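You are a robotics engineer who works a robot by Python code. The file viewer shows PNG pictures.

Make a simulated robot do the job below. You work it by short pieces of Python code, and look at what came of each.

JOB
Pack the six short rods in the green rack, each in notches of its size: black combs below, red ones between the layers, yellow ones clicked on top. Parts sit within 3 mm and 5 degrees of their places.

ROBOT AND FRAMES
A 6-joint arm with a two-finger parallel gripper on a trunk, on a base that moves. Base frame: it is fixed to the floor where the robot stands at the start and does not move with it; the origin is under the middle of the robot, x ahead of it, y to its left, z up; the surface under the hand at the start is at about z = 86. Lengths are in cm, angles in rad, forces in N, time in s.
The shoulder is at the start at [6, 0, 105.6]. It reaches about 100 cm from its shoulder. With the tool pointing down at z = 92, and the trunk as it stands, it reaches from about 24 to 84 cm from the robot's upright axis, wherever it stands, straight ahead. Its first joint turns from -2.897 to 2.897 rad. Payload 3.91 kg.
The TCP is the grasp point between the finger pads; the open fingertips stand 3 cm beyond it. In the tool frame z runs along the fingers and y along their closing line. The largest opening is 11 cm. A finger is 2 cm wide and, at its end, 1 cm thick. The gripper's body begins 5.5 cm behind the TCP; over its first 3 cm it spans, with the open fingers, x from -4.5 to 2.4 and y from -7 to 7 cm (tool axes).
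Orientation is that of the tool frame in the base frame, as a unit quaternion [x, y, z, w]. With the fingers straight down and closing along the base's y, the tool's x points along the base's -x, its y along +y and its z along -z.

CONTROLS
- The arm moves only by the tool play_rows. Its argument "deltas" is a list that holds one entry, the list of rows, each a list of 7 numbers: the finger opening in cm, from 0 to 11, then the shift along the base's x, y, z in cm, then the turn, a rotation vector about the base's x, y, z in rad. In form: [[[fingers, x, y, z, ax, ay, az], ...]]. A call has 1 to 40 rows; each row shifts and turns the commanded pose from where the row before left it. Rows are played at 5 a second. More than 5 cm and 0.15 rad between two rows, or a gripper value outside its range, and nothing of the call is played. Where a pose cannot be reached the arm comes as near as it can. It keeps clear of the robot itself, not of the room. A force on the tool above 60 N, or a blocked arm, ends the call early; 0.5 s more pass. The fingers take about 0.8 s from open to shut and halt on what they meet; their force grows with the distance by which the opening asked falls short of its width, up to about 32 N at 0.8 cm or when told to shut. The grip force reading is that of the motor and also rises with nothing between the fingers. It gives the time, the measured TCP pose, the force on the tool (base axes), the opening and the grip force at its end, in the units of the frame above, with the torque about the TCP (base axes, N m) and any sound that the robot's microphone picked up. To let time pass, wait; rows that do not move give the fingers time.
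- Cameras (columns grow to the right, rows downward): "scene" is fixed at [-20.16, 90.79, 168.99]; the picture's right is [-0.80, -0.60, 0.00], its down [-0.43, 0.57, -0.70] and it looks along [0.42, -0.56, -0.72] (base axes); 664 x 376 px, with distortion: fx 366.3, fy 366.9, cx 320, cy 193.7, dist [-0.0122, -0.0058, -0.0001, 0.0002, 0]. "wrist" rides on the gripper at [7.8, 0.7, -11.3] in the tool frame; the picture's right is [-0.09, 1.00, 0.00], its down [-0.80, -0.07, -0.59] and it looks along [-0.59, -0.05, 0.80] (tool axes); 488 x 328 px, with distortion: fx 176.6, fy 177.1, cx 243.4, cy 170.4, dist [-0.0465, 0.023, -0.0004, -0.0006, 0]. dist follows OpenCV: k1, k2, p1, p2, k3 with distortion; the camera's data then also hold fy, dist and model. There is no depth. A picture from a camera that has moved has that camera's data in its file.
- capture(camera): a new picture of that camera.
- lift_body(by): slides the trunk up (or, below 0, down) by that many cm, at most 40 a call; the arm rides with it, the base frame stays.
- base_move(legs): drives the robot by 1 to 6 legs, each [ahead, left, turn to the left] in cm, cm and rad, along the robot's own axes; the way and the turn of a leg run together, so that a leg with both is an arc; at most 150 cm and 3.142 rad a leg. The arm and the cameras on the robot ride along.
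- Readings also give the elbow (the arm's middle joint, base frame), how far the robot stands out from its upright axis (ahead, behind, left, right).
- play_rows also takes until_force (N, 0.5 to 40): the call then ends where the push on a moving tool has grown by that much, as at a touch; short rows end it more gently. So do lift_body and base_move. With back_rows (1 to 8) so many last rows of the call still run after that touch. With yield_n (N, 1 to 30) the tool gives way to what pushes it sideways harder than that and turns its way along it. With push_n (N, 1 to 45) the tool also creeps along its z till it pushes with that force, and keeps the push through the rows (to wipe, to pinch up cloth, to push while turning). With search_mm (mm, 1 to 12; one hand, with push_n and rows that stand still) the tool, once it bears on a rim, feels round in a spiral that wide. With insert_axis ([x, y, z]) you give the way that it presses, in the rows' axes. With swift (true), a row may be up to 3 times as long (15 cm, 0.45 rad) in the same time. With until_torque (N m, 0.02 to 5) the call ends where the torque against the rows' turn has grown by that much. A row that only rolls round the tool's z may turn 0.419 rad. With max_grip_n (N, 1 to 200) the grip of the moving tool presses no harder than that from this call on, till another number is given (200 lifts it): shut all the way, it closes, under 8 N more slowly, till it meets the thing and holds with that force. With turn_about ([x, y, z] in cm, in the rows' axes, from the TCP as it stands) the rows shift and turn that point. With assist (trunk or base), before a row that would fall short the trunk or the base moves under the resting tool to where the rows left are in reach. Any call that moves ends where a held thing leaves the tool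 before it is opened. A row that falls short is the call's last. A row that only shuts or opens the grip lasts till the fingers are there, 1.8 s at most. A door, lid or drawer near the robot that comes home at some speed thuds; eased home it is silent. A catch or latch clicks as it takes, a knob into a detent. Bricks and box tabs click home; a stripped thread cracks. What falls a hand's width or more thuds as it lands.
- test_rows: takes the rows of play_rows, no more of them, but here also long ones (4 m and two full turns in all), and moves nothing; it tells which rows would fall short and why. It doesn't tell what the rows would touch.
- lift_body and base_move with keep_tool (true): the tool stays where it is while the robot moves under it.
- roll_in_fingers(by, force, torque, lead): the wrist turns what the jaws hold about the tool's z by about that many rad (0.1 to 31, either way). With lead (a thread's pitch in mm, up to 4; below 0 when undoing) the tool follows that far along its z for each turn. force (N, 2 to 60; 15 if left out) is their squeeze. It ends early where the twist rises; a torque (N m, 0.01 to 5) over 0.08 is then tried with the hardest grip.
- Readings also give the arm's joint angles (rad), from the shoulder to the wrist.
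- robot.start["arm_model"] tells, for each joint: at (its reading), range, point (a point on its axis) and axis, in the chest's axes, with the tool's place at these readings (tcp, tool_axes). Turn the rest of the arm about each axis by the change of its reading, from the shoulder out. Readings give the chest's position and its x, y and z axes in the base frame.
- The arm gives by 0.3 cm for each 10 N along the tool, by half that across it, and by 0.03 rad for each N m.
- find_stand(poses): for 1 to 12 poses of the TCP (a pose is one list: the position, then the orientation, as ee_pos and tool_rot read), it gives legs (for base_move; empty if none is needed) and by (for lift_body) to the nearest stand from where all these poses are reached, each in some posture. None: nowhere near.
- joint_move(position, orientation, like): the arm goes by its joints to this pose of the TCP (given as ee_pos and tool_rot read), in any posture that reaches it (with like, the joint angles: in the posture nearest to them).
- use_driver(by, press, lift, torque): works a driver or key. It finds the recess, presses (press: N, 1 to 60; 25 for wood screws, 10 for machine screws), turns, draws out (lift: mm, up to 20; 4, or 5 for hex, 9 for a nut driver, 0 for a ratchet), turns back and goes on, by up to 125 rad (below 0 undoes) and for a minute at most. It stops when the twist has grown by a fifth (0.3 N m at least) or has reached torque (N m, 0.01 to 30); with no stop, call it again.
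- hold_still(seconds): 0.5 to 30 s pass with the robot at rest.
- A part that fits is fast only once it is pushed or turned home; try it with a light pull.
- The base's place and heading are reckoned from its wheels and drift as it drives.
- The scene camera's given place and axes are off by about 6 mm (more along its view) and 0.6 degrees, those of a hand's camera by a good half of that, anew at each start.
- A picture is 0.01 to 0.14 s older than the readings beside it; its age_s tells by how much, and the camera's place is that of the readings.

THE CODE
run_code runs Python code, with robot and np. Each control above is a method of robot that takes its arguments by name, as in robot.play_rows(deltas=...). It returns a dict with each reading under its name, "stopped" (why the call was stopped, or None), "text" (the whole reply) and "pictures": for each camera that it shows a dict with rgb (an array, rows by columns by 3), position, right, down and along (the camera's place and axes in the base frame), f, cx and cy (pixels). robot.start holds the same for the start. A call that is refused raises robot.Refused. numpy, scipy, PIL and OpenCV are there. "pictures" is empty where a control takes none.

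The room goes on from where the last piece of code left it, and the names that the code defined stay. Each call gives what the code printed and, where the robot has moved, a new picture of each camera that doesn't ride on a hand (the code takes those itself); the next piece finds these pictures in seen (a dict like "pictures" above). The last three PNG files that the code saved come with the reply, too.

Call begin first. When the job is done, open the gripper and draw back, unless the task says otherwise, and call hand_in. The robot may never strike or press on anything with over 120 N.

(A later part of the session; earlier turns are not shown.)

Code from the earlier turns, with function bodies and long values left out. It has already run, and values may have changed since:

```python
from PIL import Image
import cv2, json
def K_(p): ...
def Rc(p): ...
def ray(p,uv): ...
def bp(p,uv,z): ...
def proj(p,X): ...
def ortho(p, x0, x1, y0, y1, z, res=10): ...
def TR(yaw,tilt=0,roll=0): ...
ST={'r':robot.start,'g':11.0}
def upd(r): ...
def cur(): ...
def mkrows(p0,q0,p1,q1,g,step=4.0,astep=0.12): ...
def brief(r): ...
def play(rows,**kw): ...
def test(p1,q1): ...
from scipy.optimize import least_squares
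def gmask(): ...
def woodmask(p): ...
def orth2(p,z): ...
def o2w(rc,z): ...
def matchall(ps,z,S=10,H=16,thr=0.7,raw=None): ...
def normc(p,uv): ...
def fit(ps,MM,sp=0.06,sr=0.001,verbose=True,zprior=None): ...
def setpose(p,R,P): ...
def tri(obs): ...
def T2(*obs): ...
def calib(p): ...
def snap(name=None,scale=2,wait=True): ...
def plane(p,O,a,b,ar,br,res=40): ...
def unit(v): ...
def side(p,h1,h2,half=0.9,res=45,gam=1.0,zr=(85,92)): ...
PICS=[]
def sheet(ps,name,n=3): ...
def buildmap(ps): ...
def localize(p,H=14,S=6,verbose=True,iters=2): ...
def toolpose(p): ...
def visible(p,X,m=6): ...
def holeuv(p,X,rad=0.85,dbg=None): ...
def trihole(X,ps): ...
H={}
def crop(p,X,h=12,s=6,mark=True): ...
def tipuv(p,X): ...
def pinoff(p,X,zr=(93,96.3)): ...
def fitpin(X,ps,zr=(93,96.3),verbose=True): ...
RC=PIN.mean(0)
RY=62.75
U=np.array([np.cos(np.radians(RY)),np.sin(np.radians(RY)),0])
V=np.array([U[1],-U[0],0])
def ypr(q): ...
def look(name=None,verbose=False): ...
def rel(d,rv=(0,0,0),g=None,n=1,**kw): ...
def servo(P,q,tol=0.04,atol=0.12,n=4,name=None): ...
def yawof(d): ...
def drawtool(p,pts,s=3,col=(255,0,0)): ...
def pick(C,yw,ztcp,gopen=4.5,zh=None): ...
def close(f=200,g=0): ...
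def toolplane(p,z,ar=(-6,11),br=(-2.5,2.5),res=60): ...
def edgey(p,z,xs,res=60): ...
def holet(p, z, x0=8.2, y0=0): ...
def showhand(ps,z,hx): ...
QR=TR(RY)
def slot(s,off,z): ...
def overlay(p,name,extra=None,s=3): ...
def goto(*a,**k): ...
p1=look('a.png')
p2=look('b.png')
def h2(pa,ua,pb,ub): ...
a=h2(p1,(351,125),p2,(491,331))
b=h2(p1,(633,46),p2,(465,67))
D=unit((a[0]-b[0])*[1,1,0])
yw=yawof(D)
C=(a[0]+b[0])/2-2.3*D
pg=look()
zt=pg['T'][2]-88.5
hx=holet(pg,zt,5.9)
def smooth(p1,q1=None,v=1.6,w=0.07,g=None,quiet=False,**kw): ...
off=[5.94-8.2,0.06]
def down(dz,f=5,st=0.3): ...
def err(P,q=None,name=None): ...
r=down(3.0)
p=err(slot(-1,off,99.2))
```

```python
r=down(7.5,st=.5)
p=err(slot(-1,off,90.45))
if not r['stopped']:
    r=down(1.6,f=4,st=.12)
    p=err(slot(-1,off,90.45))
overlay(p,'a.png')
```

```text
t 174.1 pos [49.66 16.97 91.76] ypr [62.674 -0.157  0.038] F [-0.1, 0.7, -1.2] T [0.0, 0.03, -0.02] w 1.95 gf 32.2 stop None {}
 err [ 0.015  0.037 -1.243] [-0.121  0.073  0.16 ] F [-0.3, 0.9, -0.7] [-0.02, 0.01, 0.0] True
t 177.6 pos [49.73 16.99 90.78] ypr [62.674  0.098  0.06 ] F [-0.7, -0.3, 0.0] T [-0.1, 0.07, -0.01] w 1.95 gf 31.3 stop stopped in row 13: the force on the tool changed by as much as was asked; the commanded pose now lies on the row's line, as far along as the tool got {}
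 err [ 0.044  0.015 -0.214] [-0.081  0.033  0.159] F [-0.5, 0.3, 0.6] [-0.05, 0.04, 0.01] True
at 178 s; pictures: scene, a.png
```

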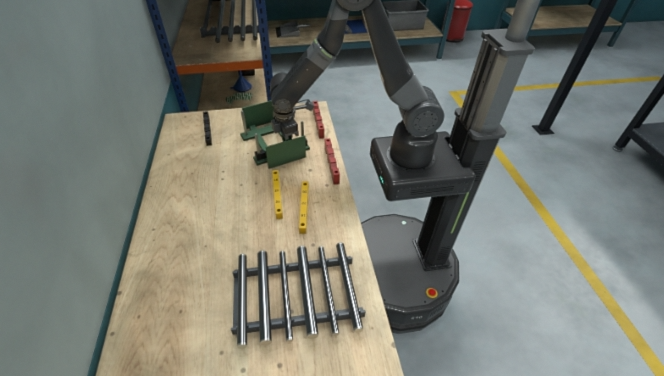

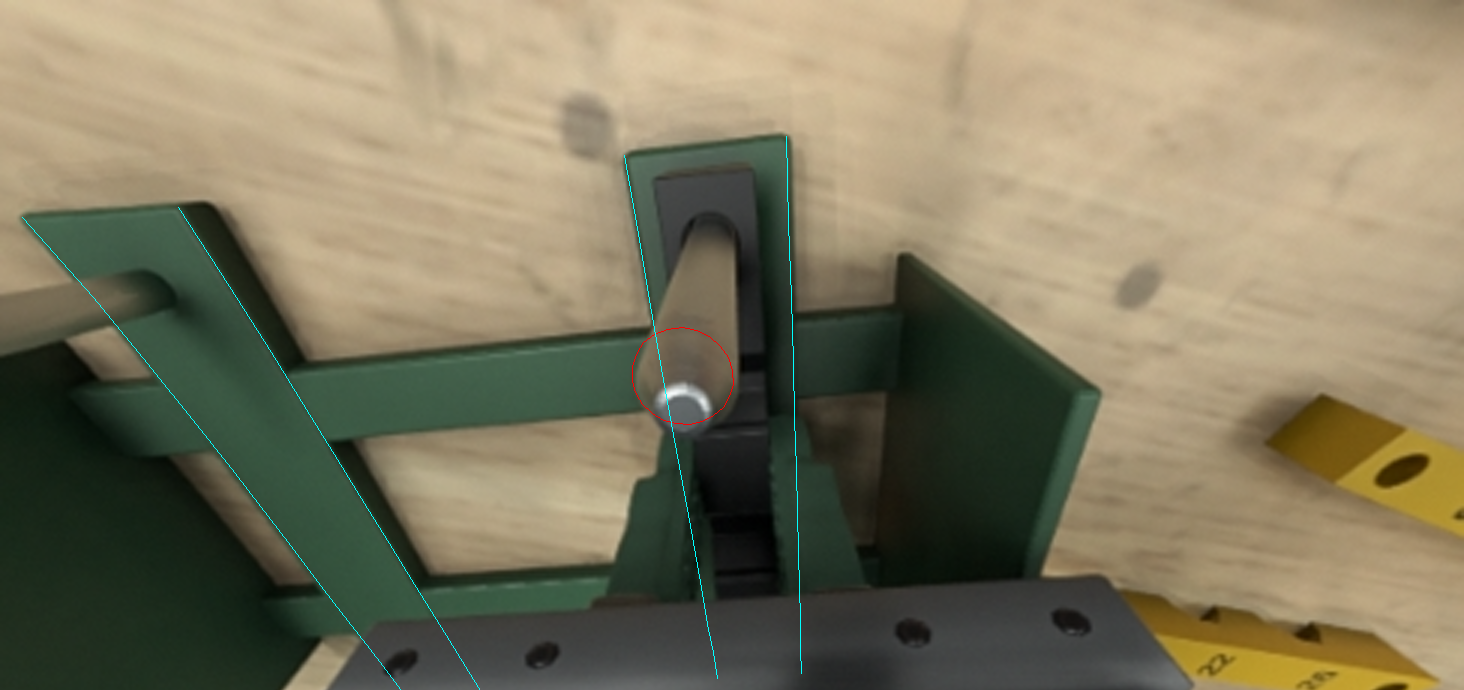

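```python
def release(g=3.6,up=13):
    r=play([[g,0,0,0,0,0,0]]);r=play([[g,0,0,0,0,0,0]]*2);brief(r)
    r=rel([0,0,3],n=5,until_force=6);assert not r['stopped']
    P,q=cur();smooth(P+[0,0,up-3],v=3)
release()
p=look();overlay(p,'a.png')
goto([72,26,106],TR(100),g=4.5);goto([82,26,100],TR(140.8));p1=look('b.png')
goto([80,27.5,96],TR(140.8));p2=look('c.png')
```

```text
t 179.6 pos [49.61 16.96 90.6 ] ypr [62.674 -0.098 -0.06 ] F [0.0, 0.3, -0.2] T [0.01, 0.02, -0.01] w 3.59 gf 0.0 stop None {}
t 182.9 pos [ 49.72  16.84 103.78] ypr [62.517  0.     0.   ] F [0.6, 0.2, 1.1] T [0.0, 0.02, 0.02] w 3.59 gf 0.0 stop None {}
t 185.3 pos [ 71.97  26.11 106.09] ypr [100.551   0.146   0.176] F [-0.5, 0.1, -0.4] T [0.03, -0.02, 0.01] w 4.5 gf 0.0 stop None {}
t 187.0 pos [81.94 25.95 99.86] ypr [140.847  -0.509  -0.062] F [0.1, -0.2, 0.9] T [0.0, 0.02, -0.02] w 4.5 gf 0.0 stop None {}
t 188.3 pos [80.01 27.7  95.98] ypr [140.63    0.208  -0.439] F [-0.5, 0.0, -0.2] T [0.01, 0.03, -0.02] w 4.5 gf 0.2 stop None {}
at 189 s; pictures: scene, a.png, b.png, c.png
```

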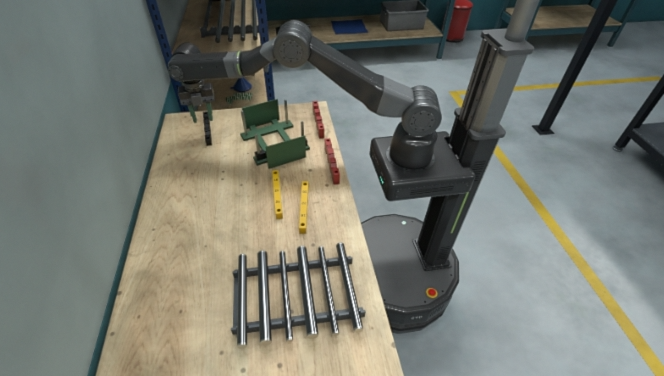

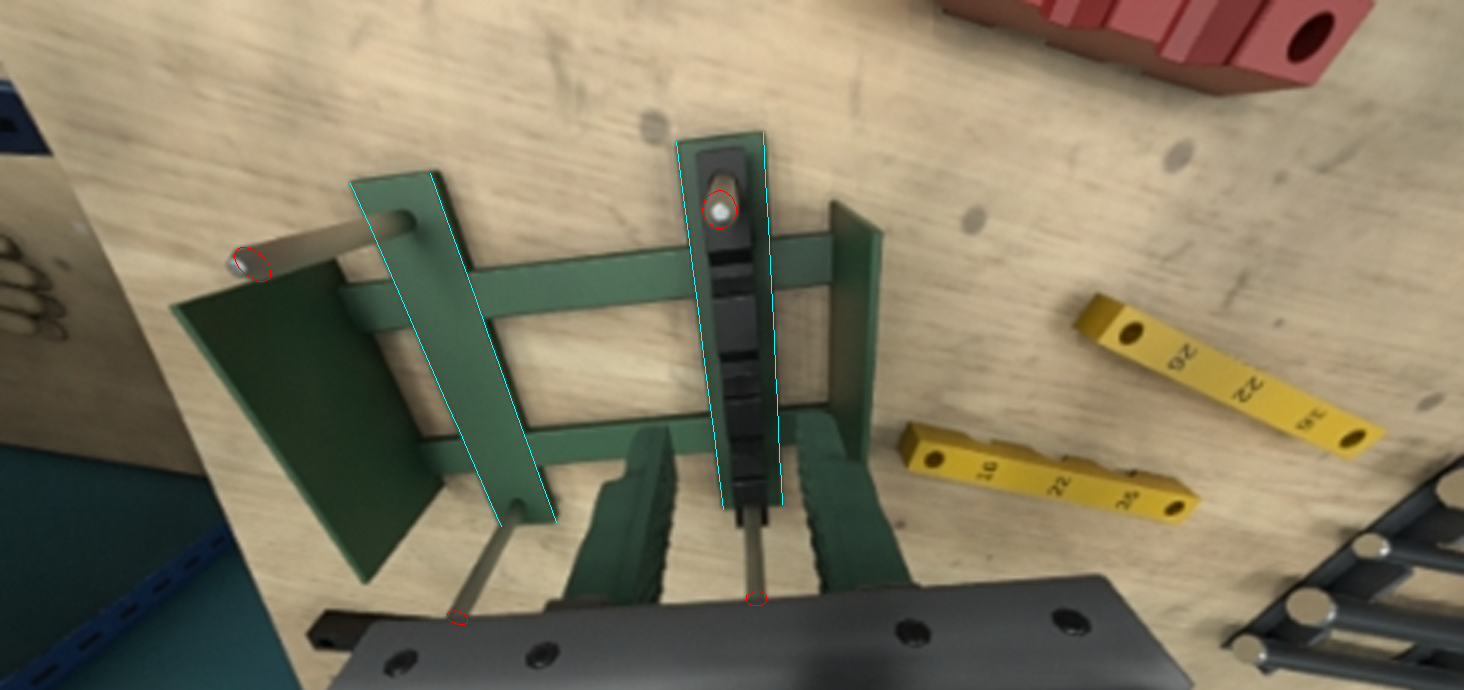

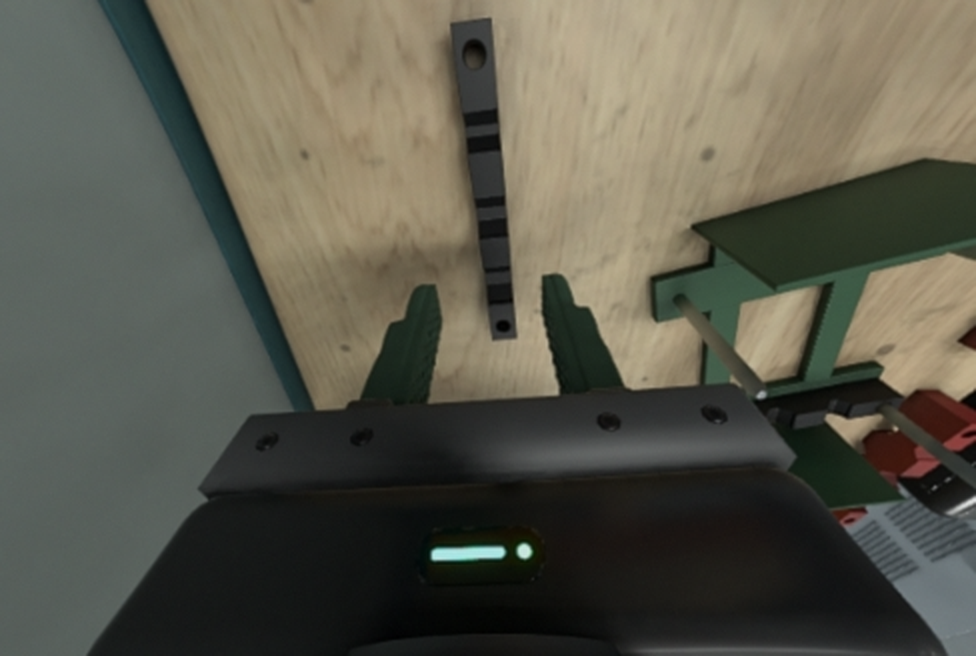

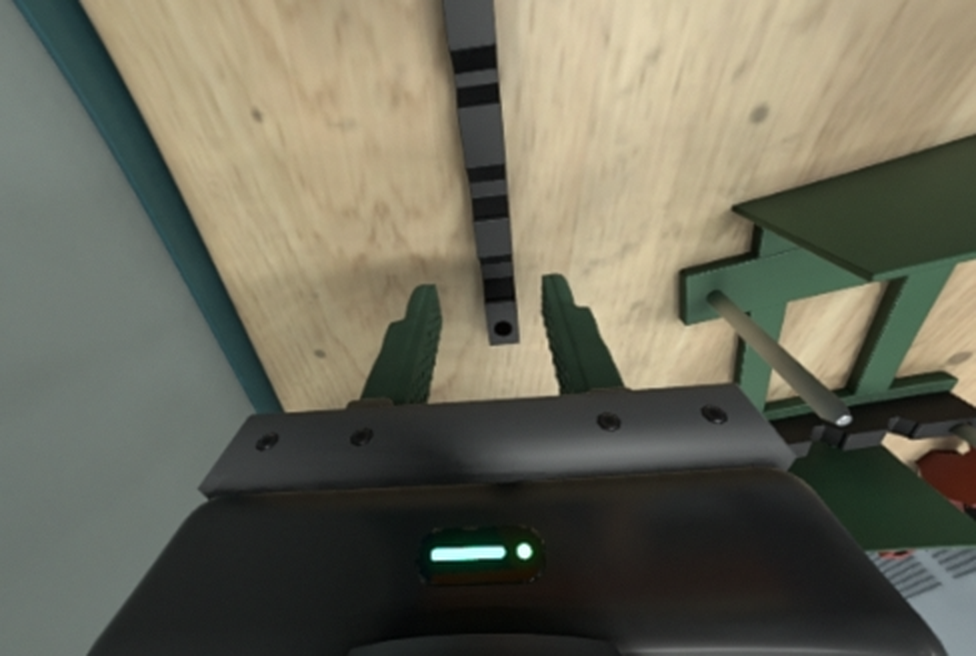

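```python
a=holeuv(p1,bp(p1,[(503-.5)/2,(326-.5)/2],88.5)[0])[3];a2=holeuv(p2,a)[3]
print(a,a2)
def edges_w(p,A,B,z,spans):
    D=unit((np.array(B)-A)*[1,1,0]);N=np.array([-D[1],D[0],0]);O=np.array([A[0],A[1],z]);out=[]
    for s0_,s1_ in spans:
        im=plane(p,O,D,N,(s0_,s1_),(-2,2),60).astype(float)
        g=np.linalg.norm(np.gradient(cv2.GaussianBlur(im,(0,0),1.5),axis=0),axis=2).mean(1);b=2-np.arange(im.shape[0])/60;e=[]
        for lo,hi in((-1.5,-0.5),(0.5,1.5)):
            i=np.where((b>lo)&(b<hi))[0];j=i[g[i].argmax()];w=np.clip(g[j-8:j+9]-.6*g[j],0,None);e.append((b[j-8:j+9]*w).sum()/w.sum())
        out.append([(s0_+s1_)/2,*e,np.mean(e)])
    return np.array(out)
b=bp(p1,[(474-.5)/2,(53-.5)/2],88.5)[0];print(b,np.linalg.norm(a-b))
print(edges_w(p1,b,a,88.5,[(-1,1.5),(4.5,6.8),(9.6,11.4),(15.2,17.4)]))
H['b2']=[(a+a2)/2,b]
D=unit((H['b2'][0]-b)*[1,1,0]);yw=yawof(D);C=H['b2'][0]-(8.2+2.3)*D;print(C,yw)
test([C[0],C[1],94],TR(yw));test([C[0],C[1],89.4],TR(yw))
```

```text
[76.199 30.161 88.5  ] [76.173 30.156 88.5  ]
[89.079 20.01  88.5  ] 16.399733822109877
[[ 0.25  -1.061  0.983 -0.039]
 [ 5.65  -1.029  0.982 -0.024]
 [10.5   -0.999  0.973 -0.013]
 [16.3   -1.003  0.986 -0.009]]
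[84.437 23.664 88.5  ] 141.79200552073766
every row is in reach
every row is in reach
at 189 s; pictures: scene
```

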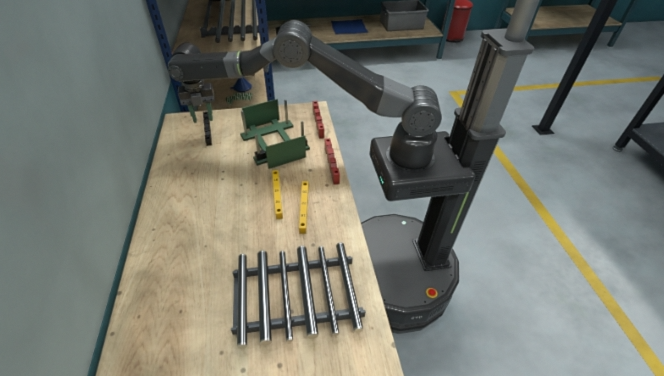

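```python
yw=141.75
goto([C[0],C[1],94],TR(yw),step=2);p=servo([C[0],C[1],94],TR(yw),tol=.08,atol=.35,n=3)
p=pick(C,yw,89.45)
close()
pg=look();print(pg['T'],ypr(pg['Q']))
r=rel([0,0,1.5],n=3);brief(r)
p=look()
zt=pg['T'][2]-88.5;hx=holet(pg,zt,5.9);print(zt,hx);print(edgey(p,zt,[(6.6,7.0),(3.7,5.1)]))
Image.fromarray(showhand([pg,p],zt,hx)).save('a.png')
```

```text
t 190.1 pos [84.44 23.39 93.9 ] ypr [141.826   0.221   0.287] F [0.3, -0.9, -0.1] T [-0.04, -0.04, 0.01] w 4.5 gf 0.0 stop None {}
 servo err [-0.068  0.281  0.03 ] [ 0.505  0.087 -0.013] loc True
 servo err [ 0.018 -0.053  0.029] [-0.104  0.039 -0.035] loc True
t 195.1 pos [84.3  23.77 89.56] ypr [141.826  -0.037  -0.108] F [0.5, -0.9, -0.1] T [-0.03, -0.02, 0.02] w 4.5 gf 0.1 stop None {}
 servo err [ 0.067 -0.055 -0.114] [-0.151 -0.13  -0.034] loc True
 servo err [-0.001 -0.005  0.003] [-0.146 -0.15  -0.043] loc True
t 198.5 pos [84.43 23.82 89.58] ypr [141.717  -0.254  -0.033] F [-1.3, -0.8, 0.0] T [0.08, 0.09, 0.01] w 1.91 gf 32.6 stop None {}
[84.466 23.664 89.445] [141.73   -0.22    0.077]
t 200.1 pos [84.44 23.58 91.01] ypr [141.826   0.146   0.071] F [-0.6, -0.6, -1.2] T [-0.01, 0.0, -0.03] w 1.91 gf 31.9 stop None {}
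0.9450600580696857 [5.8  0.06]
[[ 6.8   -0.976  1.041  0.033  2.017]
 [ 4.4   -0.976  1.037  0.031  2.014]]
at 201 s; pictures: scene, a.png
```

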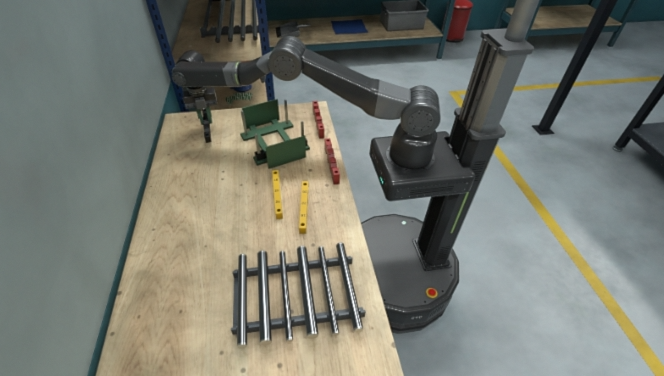

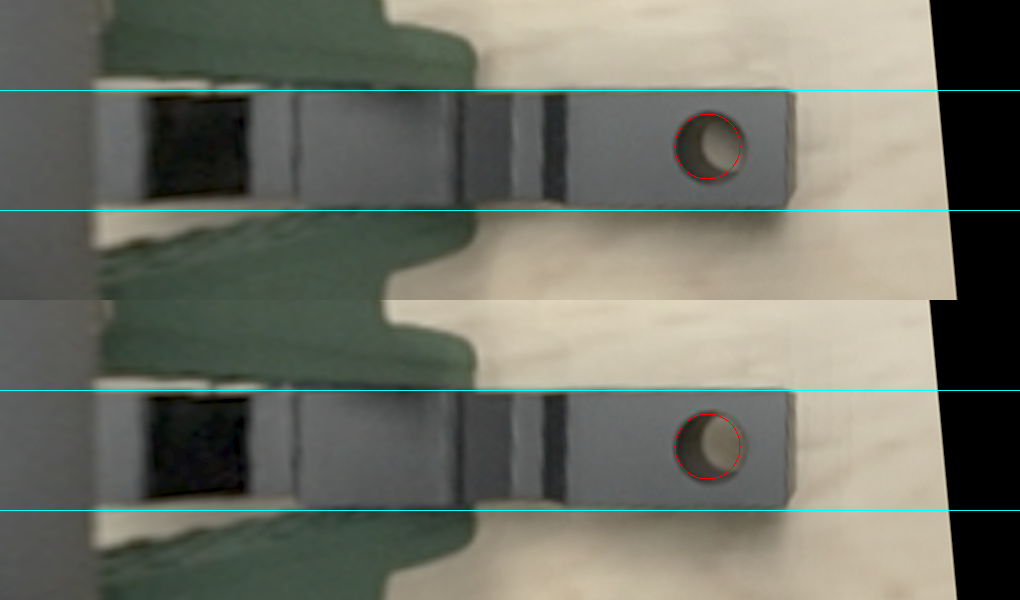

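```python
def holet(p,z,x0=8.2,y0=0,R=0.6):
    res=60;im=toolplane(p,z).astype(float);im=cv2.GaussianBlur(np.log(im+10),(0,0),1.5)
    gx=np.gradient(im,axis=1);gy=np.gradient(im,axis=0)
    th=np.linspace(0,2*np.pi,60,endpoint=False);best=None
    G=np.linalg.norm(gx,axis=2)**2+np.linalg.norm(gy,axis=2)**2;G=G**0.25
    for x in np.arange(x0-.4,x0+.4,.01):
        for y in np.arange(y0-.3,y0+.3,.01):
            s=G[np.round((2.5-y-R*np.sin(th))*res).astype(int),np.round((x+6+R*np.cos(th))*res).astype(int)].mean()
            if best is None or s>best[0]:best=(s,x,y)
    return np.array(best[1:])
hx=holet(pg,zt,5.9);print(hx)
off=[5.85-8.2,0.035]
smooth([78,31,93]);smooth([78,31,93],QR);smooth([76,29,103],QR);smooth(slot(1,off,102.3),QR)
p=servo(slot(1,off,102.2),QR,tol=0.05,atol=0.25,n=4);overlay(p,'a.png')
print(holet(p,zt,5.9),edgey(p,zt,[(6.6,7.0),(3.7,5.1)]))
Image.fromarray(showhand([pg,p],zt,hx)).save('b.png')
```

```text
[5.85 0.03]
t 203.0 pos [77.8  31.11 92.96] ypr [141.825   0.108  -0.037] F [0.3, -0.4, -0.6] T [-0.02, -0.02, 0.01] w 1.91 gf 31.8 stop None {}
t 207.9 pos [78.08 30.91 93.09] ypr [62.93   0.12  -0.195] F [0.9, -0.3, -0.7] T [0.0, 0.03, 0.0] w 1.91 gf 31.5 stop None {}
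t 210.2 pos [ 76.09  29.02 103.  ] ypr [62.517 -0.08   0.353] F [0.1, 0.6, -0.2] T [-0.03, 0.02, -0.02] w 1.91 gf 32.1 stop None {}
t 214.1 pos [ 62.95   9.77 102.33] ypr [62.517  0.059 -0.098] F [0.4, 0.4, -0.4] T [-0.03, 0.03, -0.03] w 1.91 gf 31.4 stop None {}
 servo err [-0.015  0.112 -0.067] [0.058 0.047 0.354] loc True
 servo err [-0.003  0.069  0.08 ] [-0.179  0.313 -0.161] loc True
 servo err [-0.015 -0.039 -0.015] [ 0.165 -0.189 -0.159] loc True
[5.83 0.03] [[ 6.8   -0.963  1.319  0.178  2.282]
 [ 4.4   -0.952  1.302  0.175  2.254]]
at 217 s; pictures: scene, a.png, b.png
```

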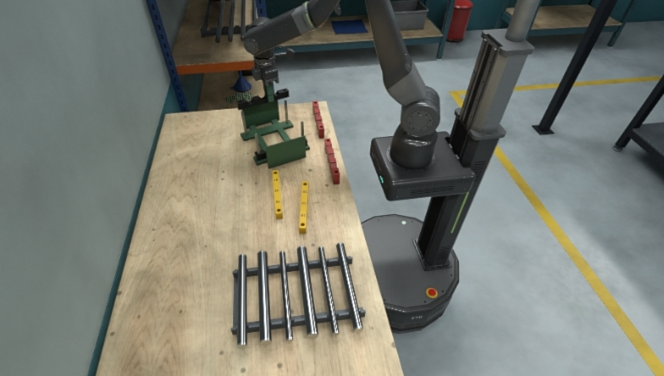

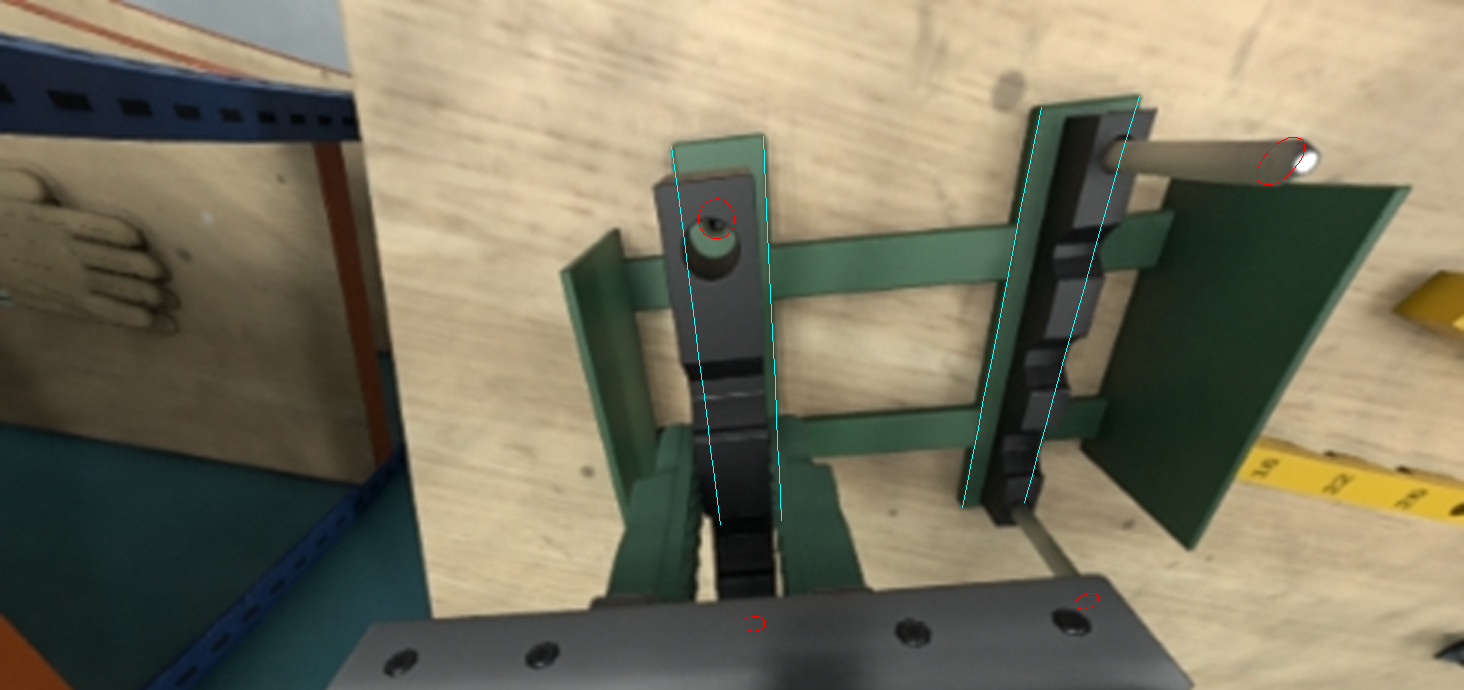

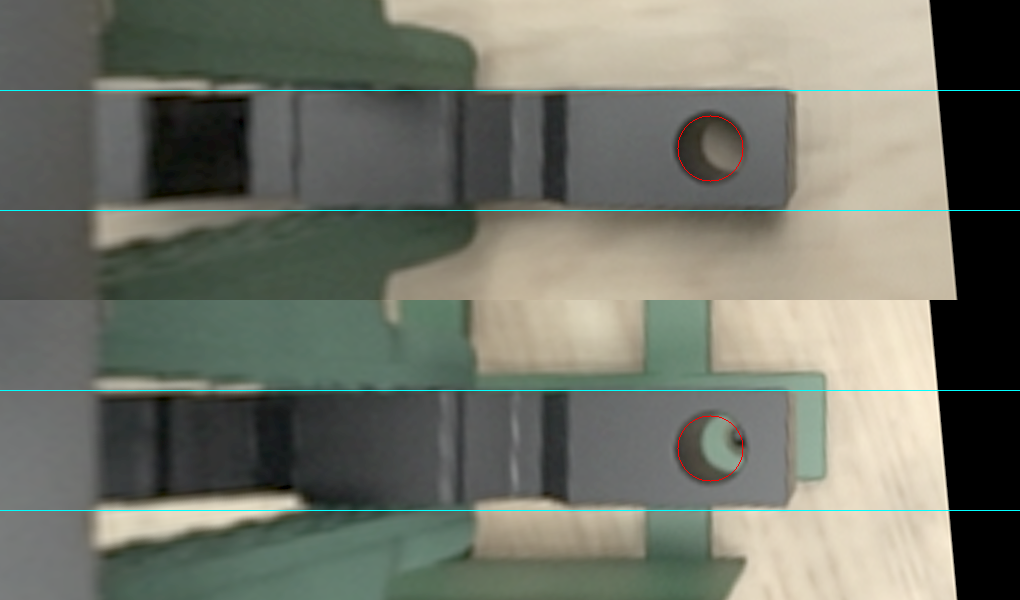

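```python
r=down(3.0);p=err(slot(1,off,99.2))
if not r['stopped']:
    r=down(7.5,st=.5);p=err(slot(1,off,90.66))
if not r['stopped']:
    r=down(1.6,f=4,st=.12);p=err(slot(1,off,90.66))
overlay(p,'a.png')
if abs(p['T'][2]-90.66)<0.15:
    release();p=look();overlay(p,'b.png')
```

```text
t 219.2 pos [63.07  9.99 99.22] ypr [63.028  0.353  0.082] F [0.0, -0.1, 0.3] T [-0.04, -0.01, -0.02] w 1.91 gf 32.0 stop None {}
 err [-0.039 -0.029 -0.114] [ 0.163 -0.147 -0.155] F [-0.5, 0.3, -0.5] [0.02, 0.01, 0.0] True
t 223.1 pos [62.9  10.08 91.73] ypr [63.027  0.157 -0.038] F [0.5, -0.3, -1.2] T [0.01, 0.02, 0.01] w 1.91 gf 31.8 stop None {}
 err [-0.028  0.019 -1.055] [ 0.191 -0.18  -0.157] F [-0.8, 0.6, -0.8] [0.0, 0.02, -0.01] True
t 226.7 pos [63.05 10.06 90.75] ypr [62.93  -0.158  0.038] F [0.3, 0.5, -0.4] T [-0.02, 0.04, 0.04] w 1.91 gf 31.9 stop stopped in row 13: the force on the tool changed by as much as was asked; the commanded pose now lies on the row's line, as far along as the tool got {}
 err [-0.021 -0.049  0.026] [-0.226  0.061 -0.218] F [-0.7, -0.1, -0.9] [-0.01, 0.0, 0.03] True
t 228.2 pos [63.1  10.03 90.77] ypr [63.088  0.331  0.338] F [0.1, -0.3, 0.3] T [-0.01, -0.02, 0.03] w 3.62 gf 0.1 stop None {}
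t 232.0 pos [ 63.08  10.08 103.58] ypr [63.088  0.331  0.338] F [-0.2, -0.3, -0.1] T [-0.03, 0.03, 0.02] w 3.62 gf 0.1 stop None {}
at 232 s; pictures: scene, a.png, b.png
```

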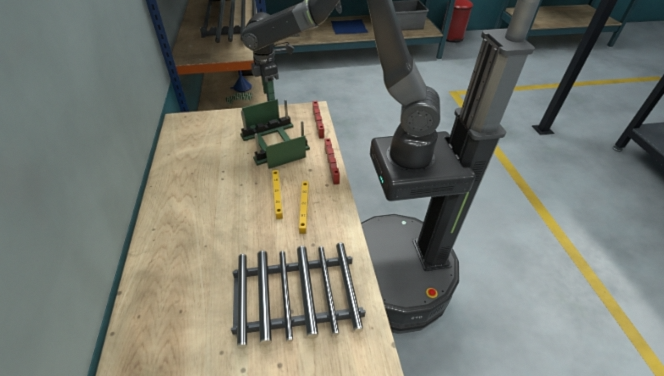

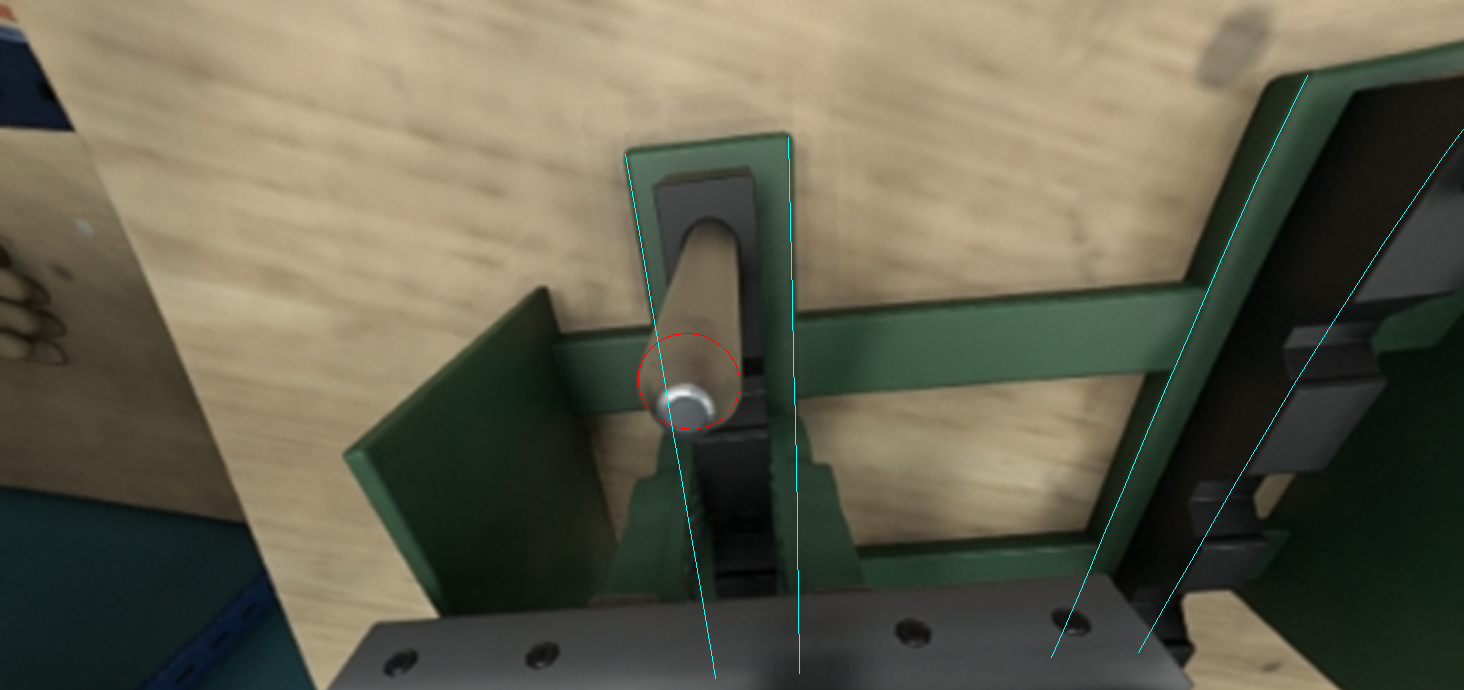

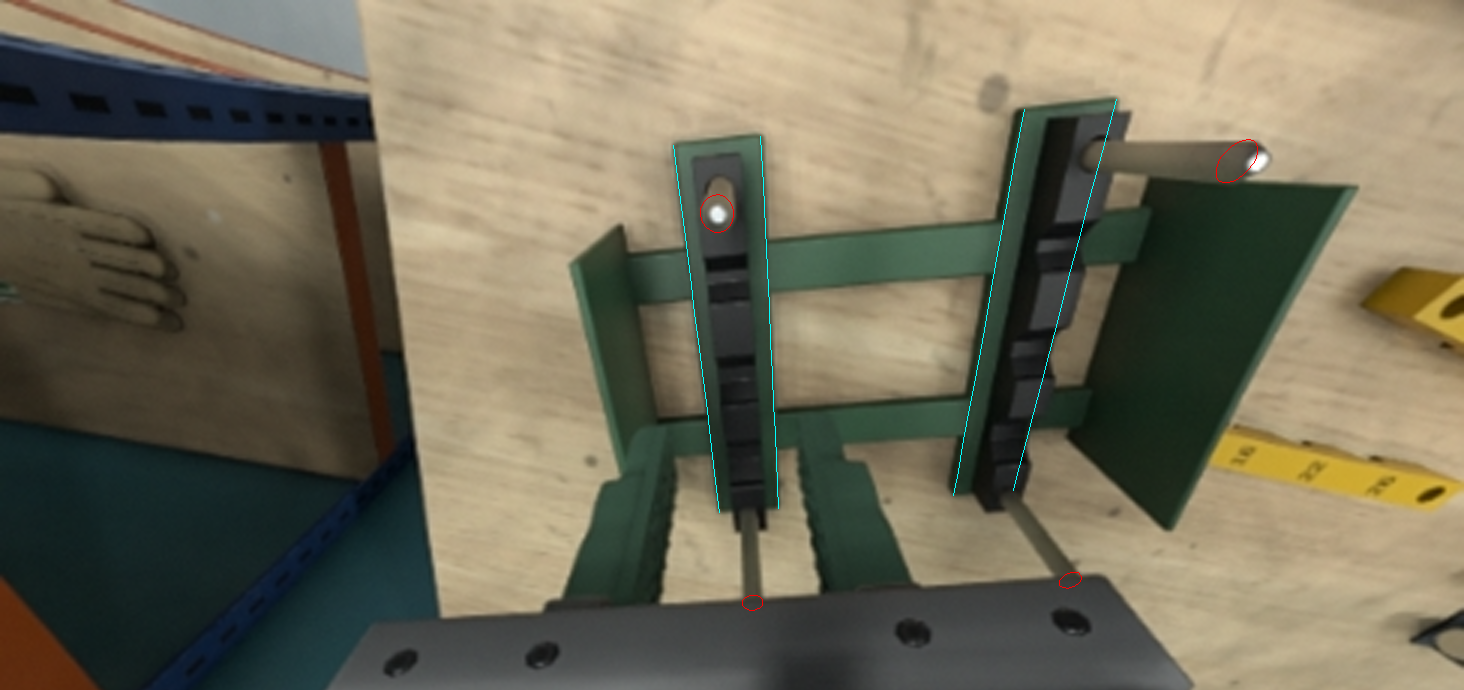

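```python
goto([60,13,106],TR(10));goto([62,13,104],TR(RY-90,5));p=look()
ims=[]
for s in(-1,1):
    c=RC+s*7.5*V
    im=plane(p,c+[0,0,89.72],U,V,(-11,11),(-2,2),45);ims.append((255*(im/255.)**.5).astype(np.uint8))
Image.fromarray(np.vstack(ims)).save('a.png')
RP=[]
goto([36,36,106],TR(20))
for P,q in [([14,52,100],TR(45,10)),([22,60,100],TR(45,10)),([27,65,102],TR(45,20)),([12,58,101],TR(110,10)),([6,64,101],TR(135,10)),([14,70,101],TR(135,10))]:
    p0,q0=cur()
    t=robot.test_rows(deltas=[[[11.]+[float(x) for x in list(np.array(P)-p0)+list((q*q0.inv()).as_rotvec())]]])
    if 'every row' not in t['text']: print(P,t['text']);continue
    goto(P,q,quiet=True);RP.append(look(verbose=True))
sheet(RP,'b.png',2)
```

```text
t 235.0 pos [ 60.08  12.99 106.  ] ypr [ 9.985 -0.188 -0.477] F [0.9, -0.7, 0.3] T [-0.03, -0.01, -0.01] w 3.62 gf 0.1 stop None {}
t 236.7 pos [ 61.81  12.78 104.02] ypr [-27.676   5.115   0.157] F [-0.3, -0.6, -0.3] T [-0.01, 0.03, 0.0] w 3.62 gf 0.1 stop None {}
t 239.8 pos [ 36.08  36.09 106.06] ypr [20.035 -0.604  0.126] F [0.0, 0.4, 0.4] T [-0.01, -0.02, 0.01] w 3.62 gf 0.1 stop None {}
loc n 69 d [0.063 0.034 0.051] [-0.011  0.023 -0.027] sd [0.022 0.025 0.011] med px 0.04
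loc n 152 d [ 0.055 -0.088  0.048] [ 0.004  0.002 -0.074] sd [0.014 0.02  0.007] med px 0.05
[27, 65, 102] would fall short: row 1 (row 1: joint 5 at its end (1 is at the shoulder); short by 0.4 cm and 0.017 rad; the last pose is in reach with the trunk moved by 5.0 cm; with assist the robot looks for a place from which the rows are in reach)
loc n 149 d [-0.004 -0.072 -0.041] [-0.08   0.021 -0.043] sd [0.021 0.024 0.029] med px 0.04
loc n 47 d [ 0.052 -0.029  0.008] [-0.046 -0.036  0.025] sd [0.033 0.033 0.033] med px 0.05
[14, 70, 101] would fall short: row 1 (row 1: joint 3 at its end (1 is at the shoulder); short by 0.8 cm and 0.0 rad; the last pose is in reach with the trunk moved by 5.0 cm; with assist the robot looks for a place from which the rows are in reach)
at 248 s; pictures: scene, a.png, b.png
```

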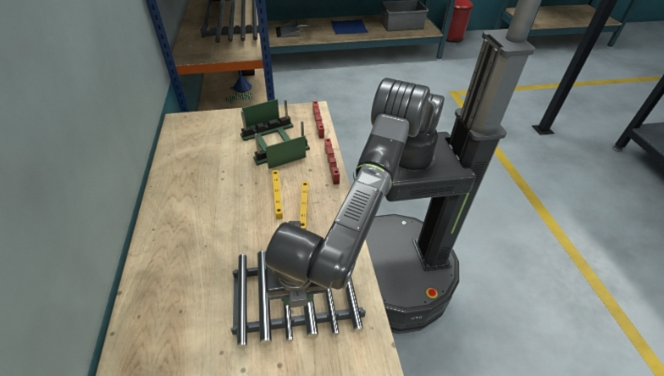

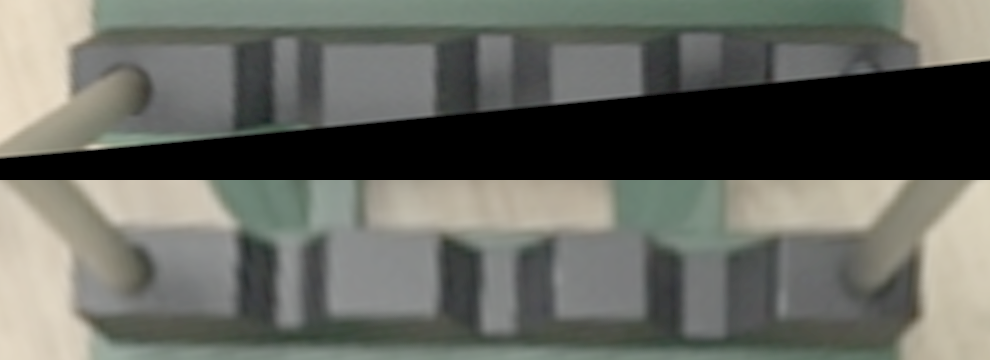

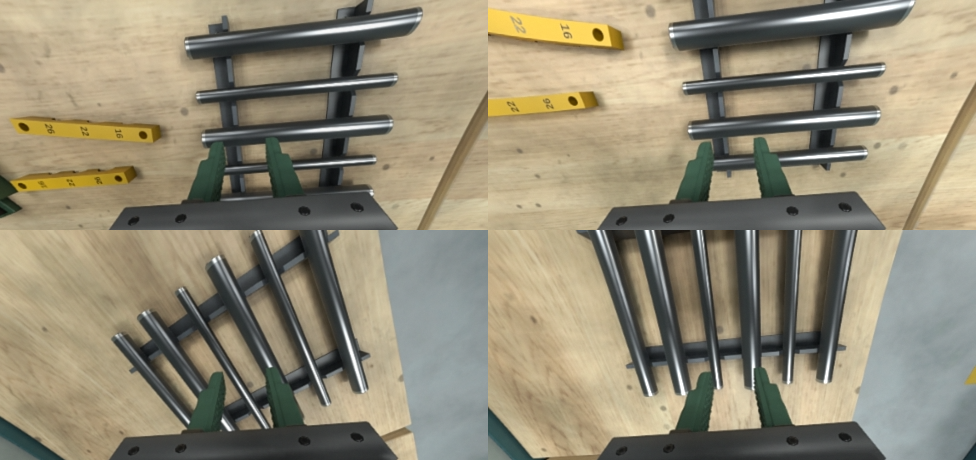

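```python
from scipy.ndimage import map_coordinates
def woodness(p):
    f=p['rgb'].astype(float);return f[...,0]-f[...,2]
def sil(p,c,d,r,ss):
    # silhouette points and outward normals of a cylinder
    out=[]
    w=p['position']-c;w=w-(w@d)*d;L=np.linalg.norm(w);e1=w/L;e2=np.cross(d,e1);ca=r/L;sa=np.sqrt(1-ca*ca)
    for sg in(-1,1):
        n=ca*e1+sg*sa*e2
        for s in ss: out.append((c+s*d+r*n,n))
    return out
def rodpar(x):
    c=np.array([x[0],x[1],x[2]]);a=np.radians(x[3]);return c,np.array([np.cos(a),np.sin(a),0]),x[4]
def fitrod(x,ps,rng=(0.6,0.35,0.25),ss=(-11,-10.3,-4,-3,-2,-1,0,1,2,3,4,10.3,11)):
    x=np.array(x,float)
    for R_ in rng:
        c,d,r=rodpar(x);obs=[]
        for p in ps:
            g=p.setdefault('gray',cv2.cvtColor(p['rgb'],cv2.COLOR_RGB2GRAY).astype(float));wn=p.setdefault('wn',woodness(p))
            for X,n in sil(p,c,d,r,ss):
                if not visible(p,X,8) or np.linalg.norm(X-p['position'])>36: continue
                t=np.arange(-R_,R_+.001,.02);uv=proj(p,X+t[:,None]*n)
                pr=map_coordinates(g,[uv[:,1],uv[:,0]],order=3,prefilter=False)
                gr=np.gradient(pr);j=gr.argmax()
                if j<3 or j>len(t)-4 or gr[j]<2.5: continue
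                uo=proj(p,X+(t[j]+.3)*n)[0]
                if wn[int(round(uo[1])),int(round(uo[0]))]<18: continue
                w=np.clip(gr-.6*gr[j],0,None)*(abs(t-t[j])<.15);tt=(t*w).sum()/w.sum()
                obs.append((p['position'],unit(X+tt*n-p['position'])))
        O=np.array([o[0] for o in obs]);Dd=np.array([o[1] for o in obs]);c0=c.copy();nn=np.array([-d[1],d[0],0])
        def res(y):
            c,d,r=rodpar([*(c0+y[0]*nn)[:2],y[1],y[2],y[3]]);m=np.cross(Dd,d);m/=np.linalg.norm(m,axis=1,keepdims=True)
            return abs(((O-c)*m).sum(1))-r
        s=least_squares(res,[0,x[2],x[3],x[4]],loss='soft_l1',f_scale=0.03);y=s.x
        x=np.array([*(c0+y[0]*nn)[:2],y[1],y[2],y[3]])
    return x,len(obs),np.median(abs(s.fun))
ends=[(RP[0],(187,47),(420,18),1.1),(RP[0],(197,97),(397,78),.8),(RP[0],(203,138),(392,123),1.3),(RP[1],(195,87),(396,69),.8),(RP[1],(200,130),(391,115),1.3),(PICS[1],(222,167),(357,168),1.1)]
RODS=[]
allp=RP+[PICS[i] for i in(0,1,2,16)]
for p_,ua,ub,r_ in ends:
    a,b=bp(p_,[ua,ub],88.2+r_);c=(a+b)/2
    x,n,e=fitrod([c[0],c[1],c[2],yawof(a-b),r_],allp);RODS.append(x);print(c,np.linalg.norm(a-b),x,n,e)
```

```text
[ 2.299 49.275 89.3  ] 23.99961699669449 [  2.35   49.327  88.843 -45.092   1.067] 45 0.016485326786249477
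[ 6.061 52.805 89.   ] 23.70807290244261 [  6.118  52.862  88.316 -45.147   0.774] 74 0.017993987677763723
[ 9.513 56.515 89.5  ] 24.2694849288951 [  9.666  56.666  88.945 -45.12    1.266] 101 0.017061724407646084
[13.47  60.148 89.   ] 23.726044535785032 [ 13.507  60.185  88.204 -45.145   0.774] 127 0.012231215715513999
[17.039 63.843 89.5  ] 24.460157063065346 [ 17.144  63.946  88.872 -45.134   1.27 ] 98 0.009464039311713024
[20.812 67.674 89.3  ] 24.16898636250785 [ 21.51   68.362  86.423 -45.432   1.365] 58 0.04513229437112276
at 248 s; pictures: none, as the robot has not moved
```

```python
x,n,e=fitrod([20.85,67.65,88.7,-45.13,1.07],allp,rng=(.35,.25,.25));print(x,n,e);RODS[5]=x
def endpos(p,c,d,r,sg,s0=12.0,rng=0.7):
    if sg*((p['position']-c)@d)>s0-2.5: return None
    w=p['position']-c;w=w-(w@d)*d;e1=unit(w);e2=np.cross(d,e1)
    th=np.radians(np.arange(-45,46,9));ring=(r-0.03)*(np.cos(th)[:,None]*e1+np.sin(th)[:,None]*e2)
    if not all(visible(p,c+sg*(s0+k)*d+ring[j],5) for k in(-.3,.7) for j in(0,5,-1)): return None
    wn=p.setdefault('wn',woodness(p));t=np.arange(s0-rng,s0+rng,.02)
    pr=[]
    for s in t:
        uv=proj(p,c+sg*s*d+ring);pr.append(map_coordinates(wn,[uv[:,1],uv[:,0]],order=3,prefilter=False).mean())
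    gr=np.gradient(pr);j=gr.argmax();w=np.clip(gr-.5*gr[j],0,None)*(abs(t-t[j])<.3)
    return (t*w).sum()/w.sum()
RR=[1.1,.8,1.3,.8,1.3,1.1];ROD=[]
for x,r_ in zip(RODS,RR):
    c,d,_=rodpar(x);E=[]
    for sg in(1,-1):
        v=[endpos(p,c,d,r_,sg) for p in allp if np.linalg.norm(c+sg*12*d-p['position'])<36];v=np.array([a for a in v if a is not None]);E.append(np.median(v));print('  ',sg,v)
    c=c+d*(E[0]-E[1])/2;ROD.append(c);print(c,'L',sum(E))
def cyl(c,d,r,L=12):
    n=np.array([-d[1],d[0],0]);th=np.linspace(0,2*np.pi,25)
    return [c+sg*L*d+r*(np.cos(th)[:,None]*n+np.sin(th)[:,None]*np.array([0,0,1])) for sg in(-1,1)]
DR=np.array([np.cos(np.radians(-45.13)),np.sin(np.radians(-45.13)),0])
ex=sum([cyl(c,DR,r_) for c,r_ in zip(ROD,RR)],[])
overlay(RP[0],'a.png',ex);overlay(RP[1],'b.png',ex)
```

```text
[ 20.819  67.619  88.638 -45.175   1.07 ] 48 0.009713988455442468
   1 [12.076 12.109]
   -1 []
[nan nan nan] L nan
   1 [11.98  11.952 12.013]
   -1 [11.835]
[ 6.169 52.81  88.316] L 23.815634023299808
   1 [12.194 12.179 12.197 12.173 12.175]
   -1 [11.707 11.703]
[ 9.833 56.499 88.945] L 23.883754465391732
   1 [11.607 11.99  11.981 11.958 11.955]
   -1 [11.955 11.97  11.943]
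[13.508 60.183 88.204] L 23.912268605542693
   1 [12.117 12.116 12.094 12.057]
   -1 [11.886]
[17.221 63.869 88.872] L 23.99109835572491
   1 [12.281 12.13  12.104 12.098]
   -1 [11.848]
[20.914 67.523 88.638] L 23.964557200286706
at 248 s; pictures: a.png, b.png
```

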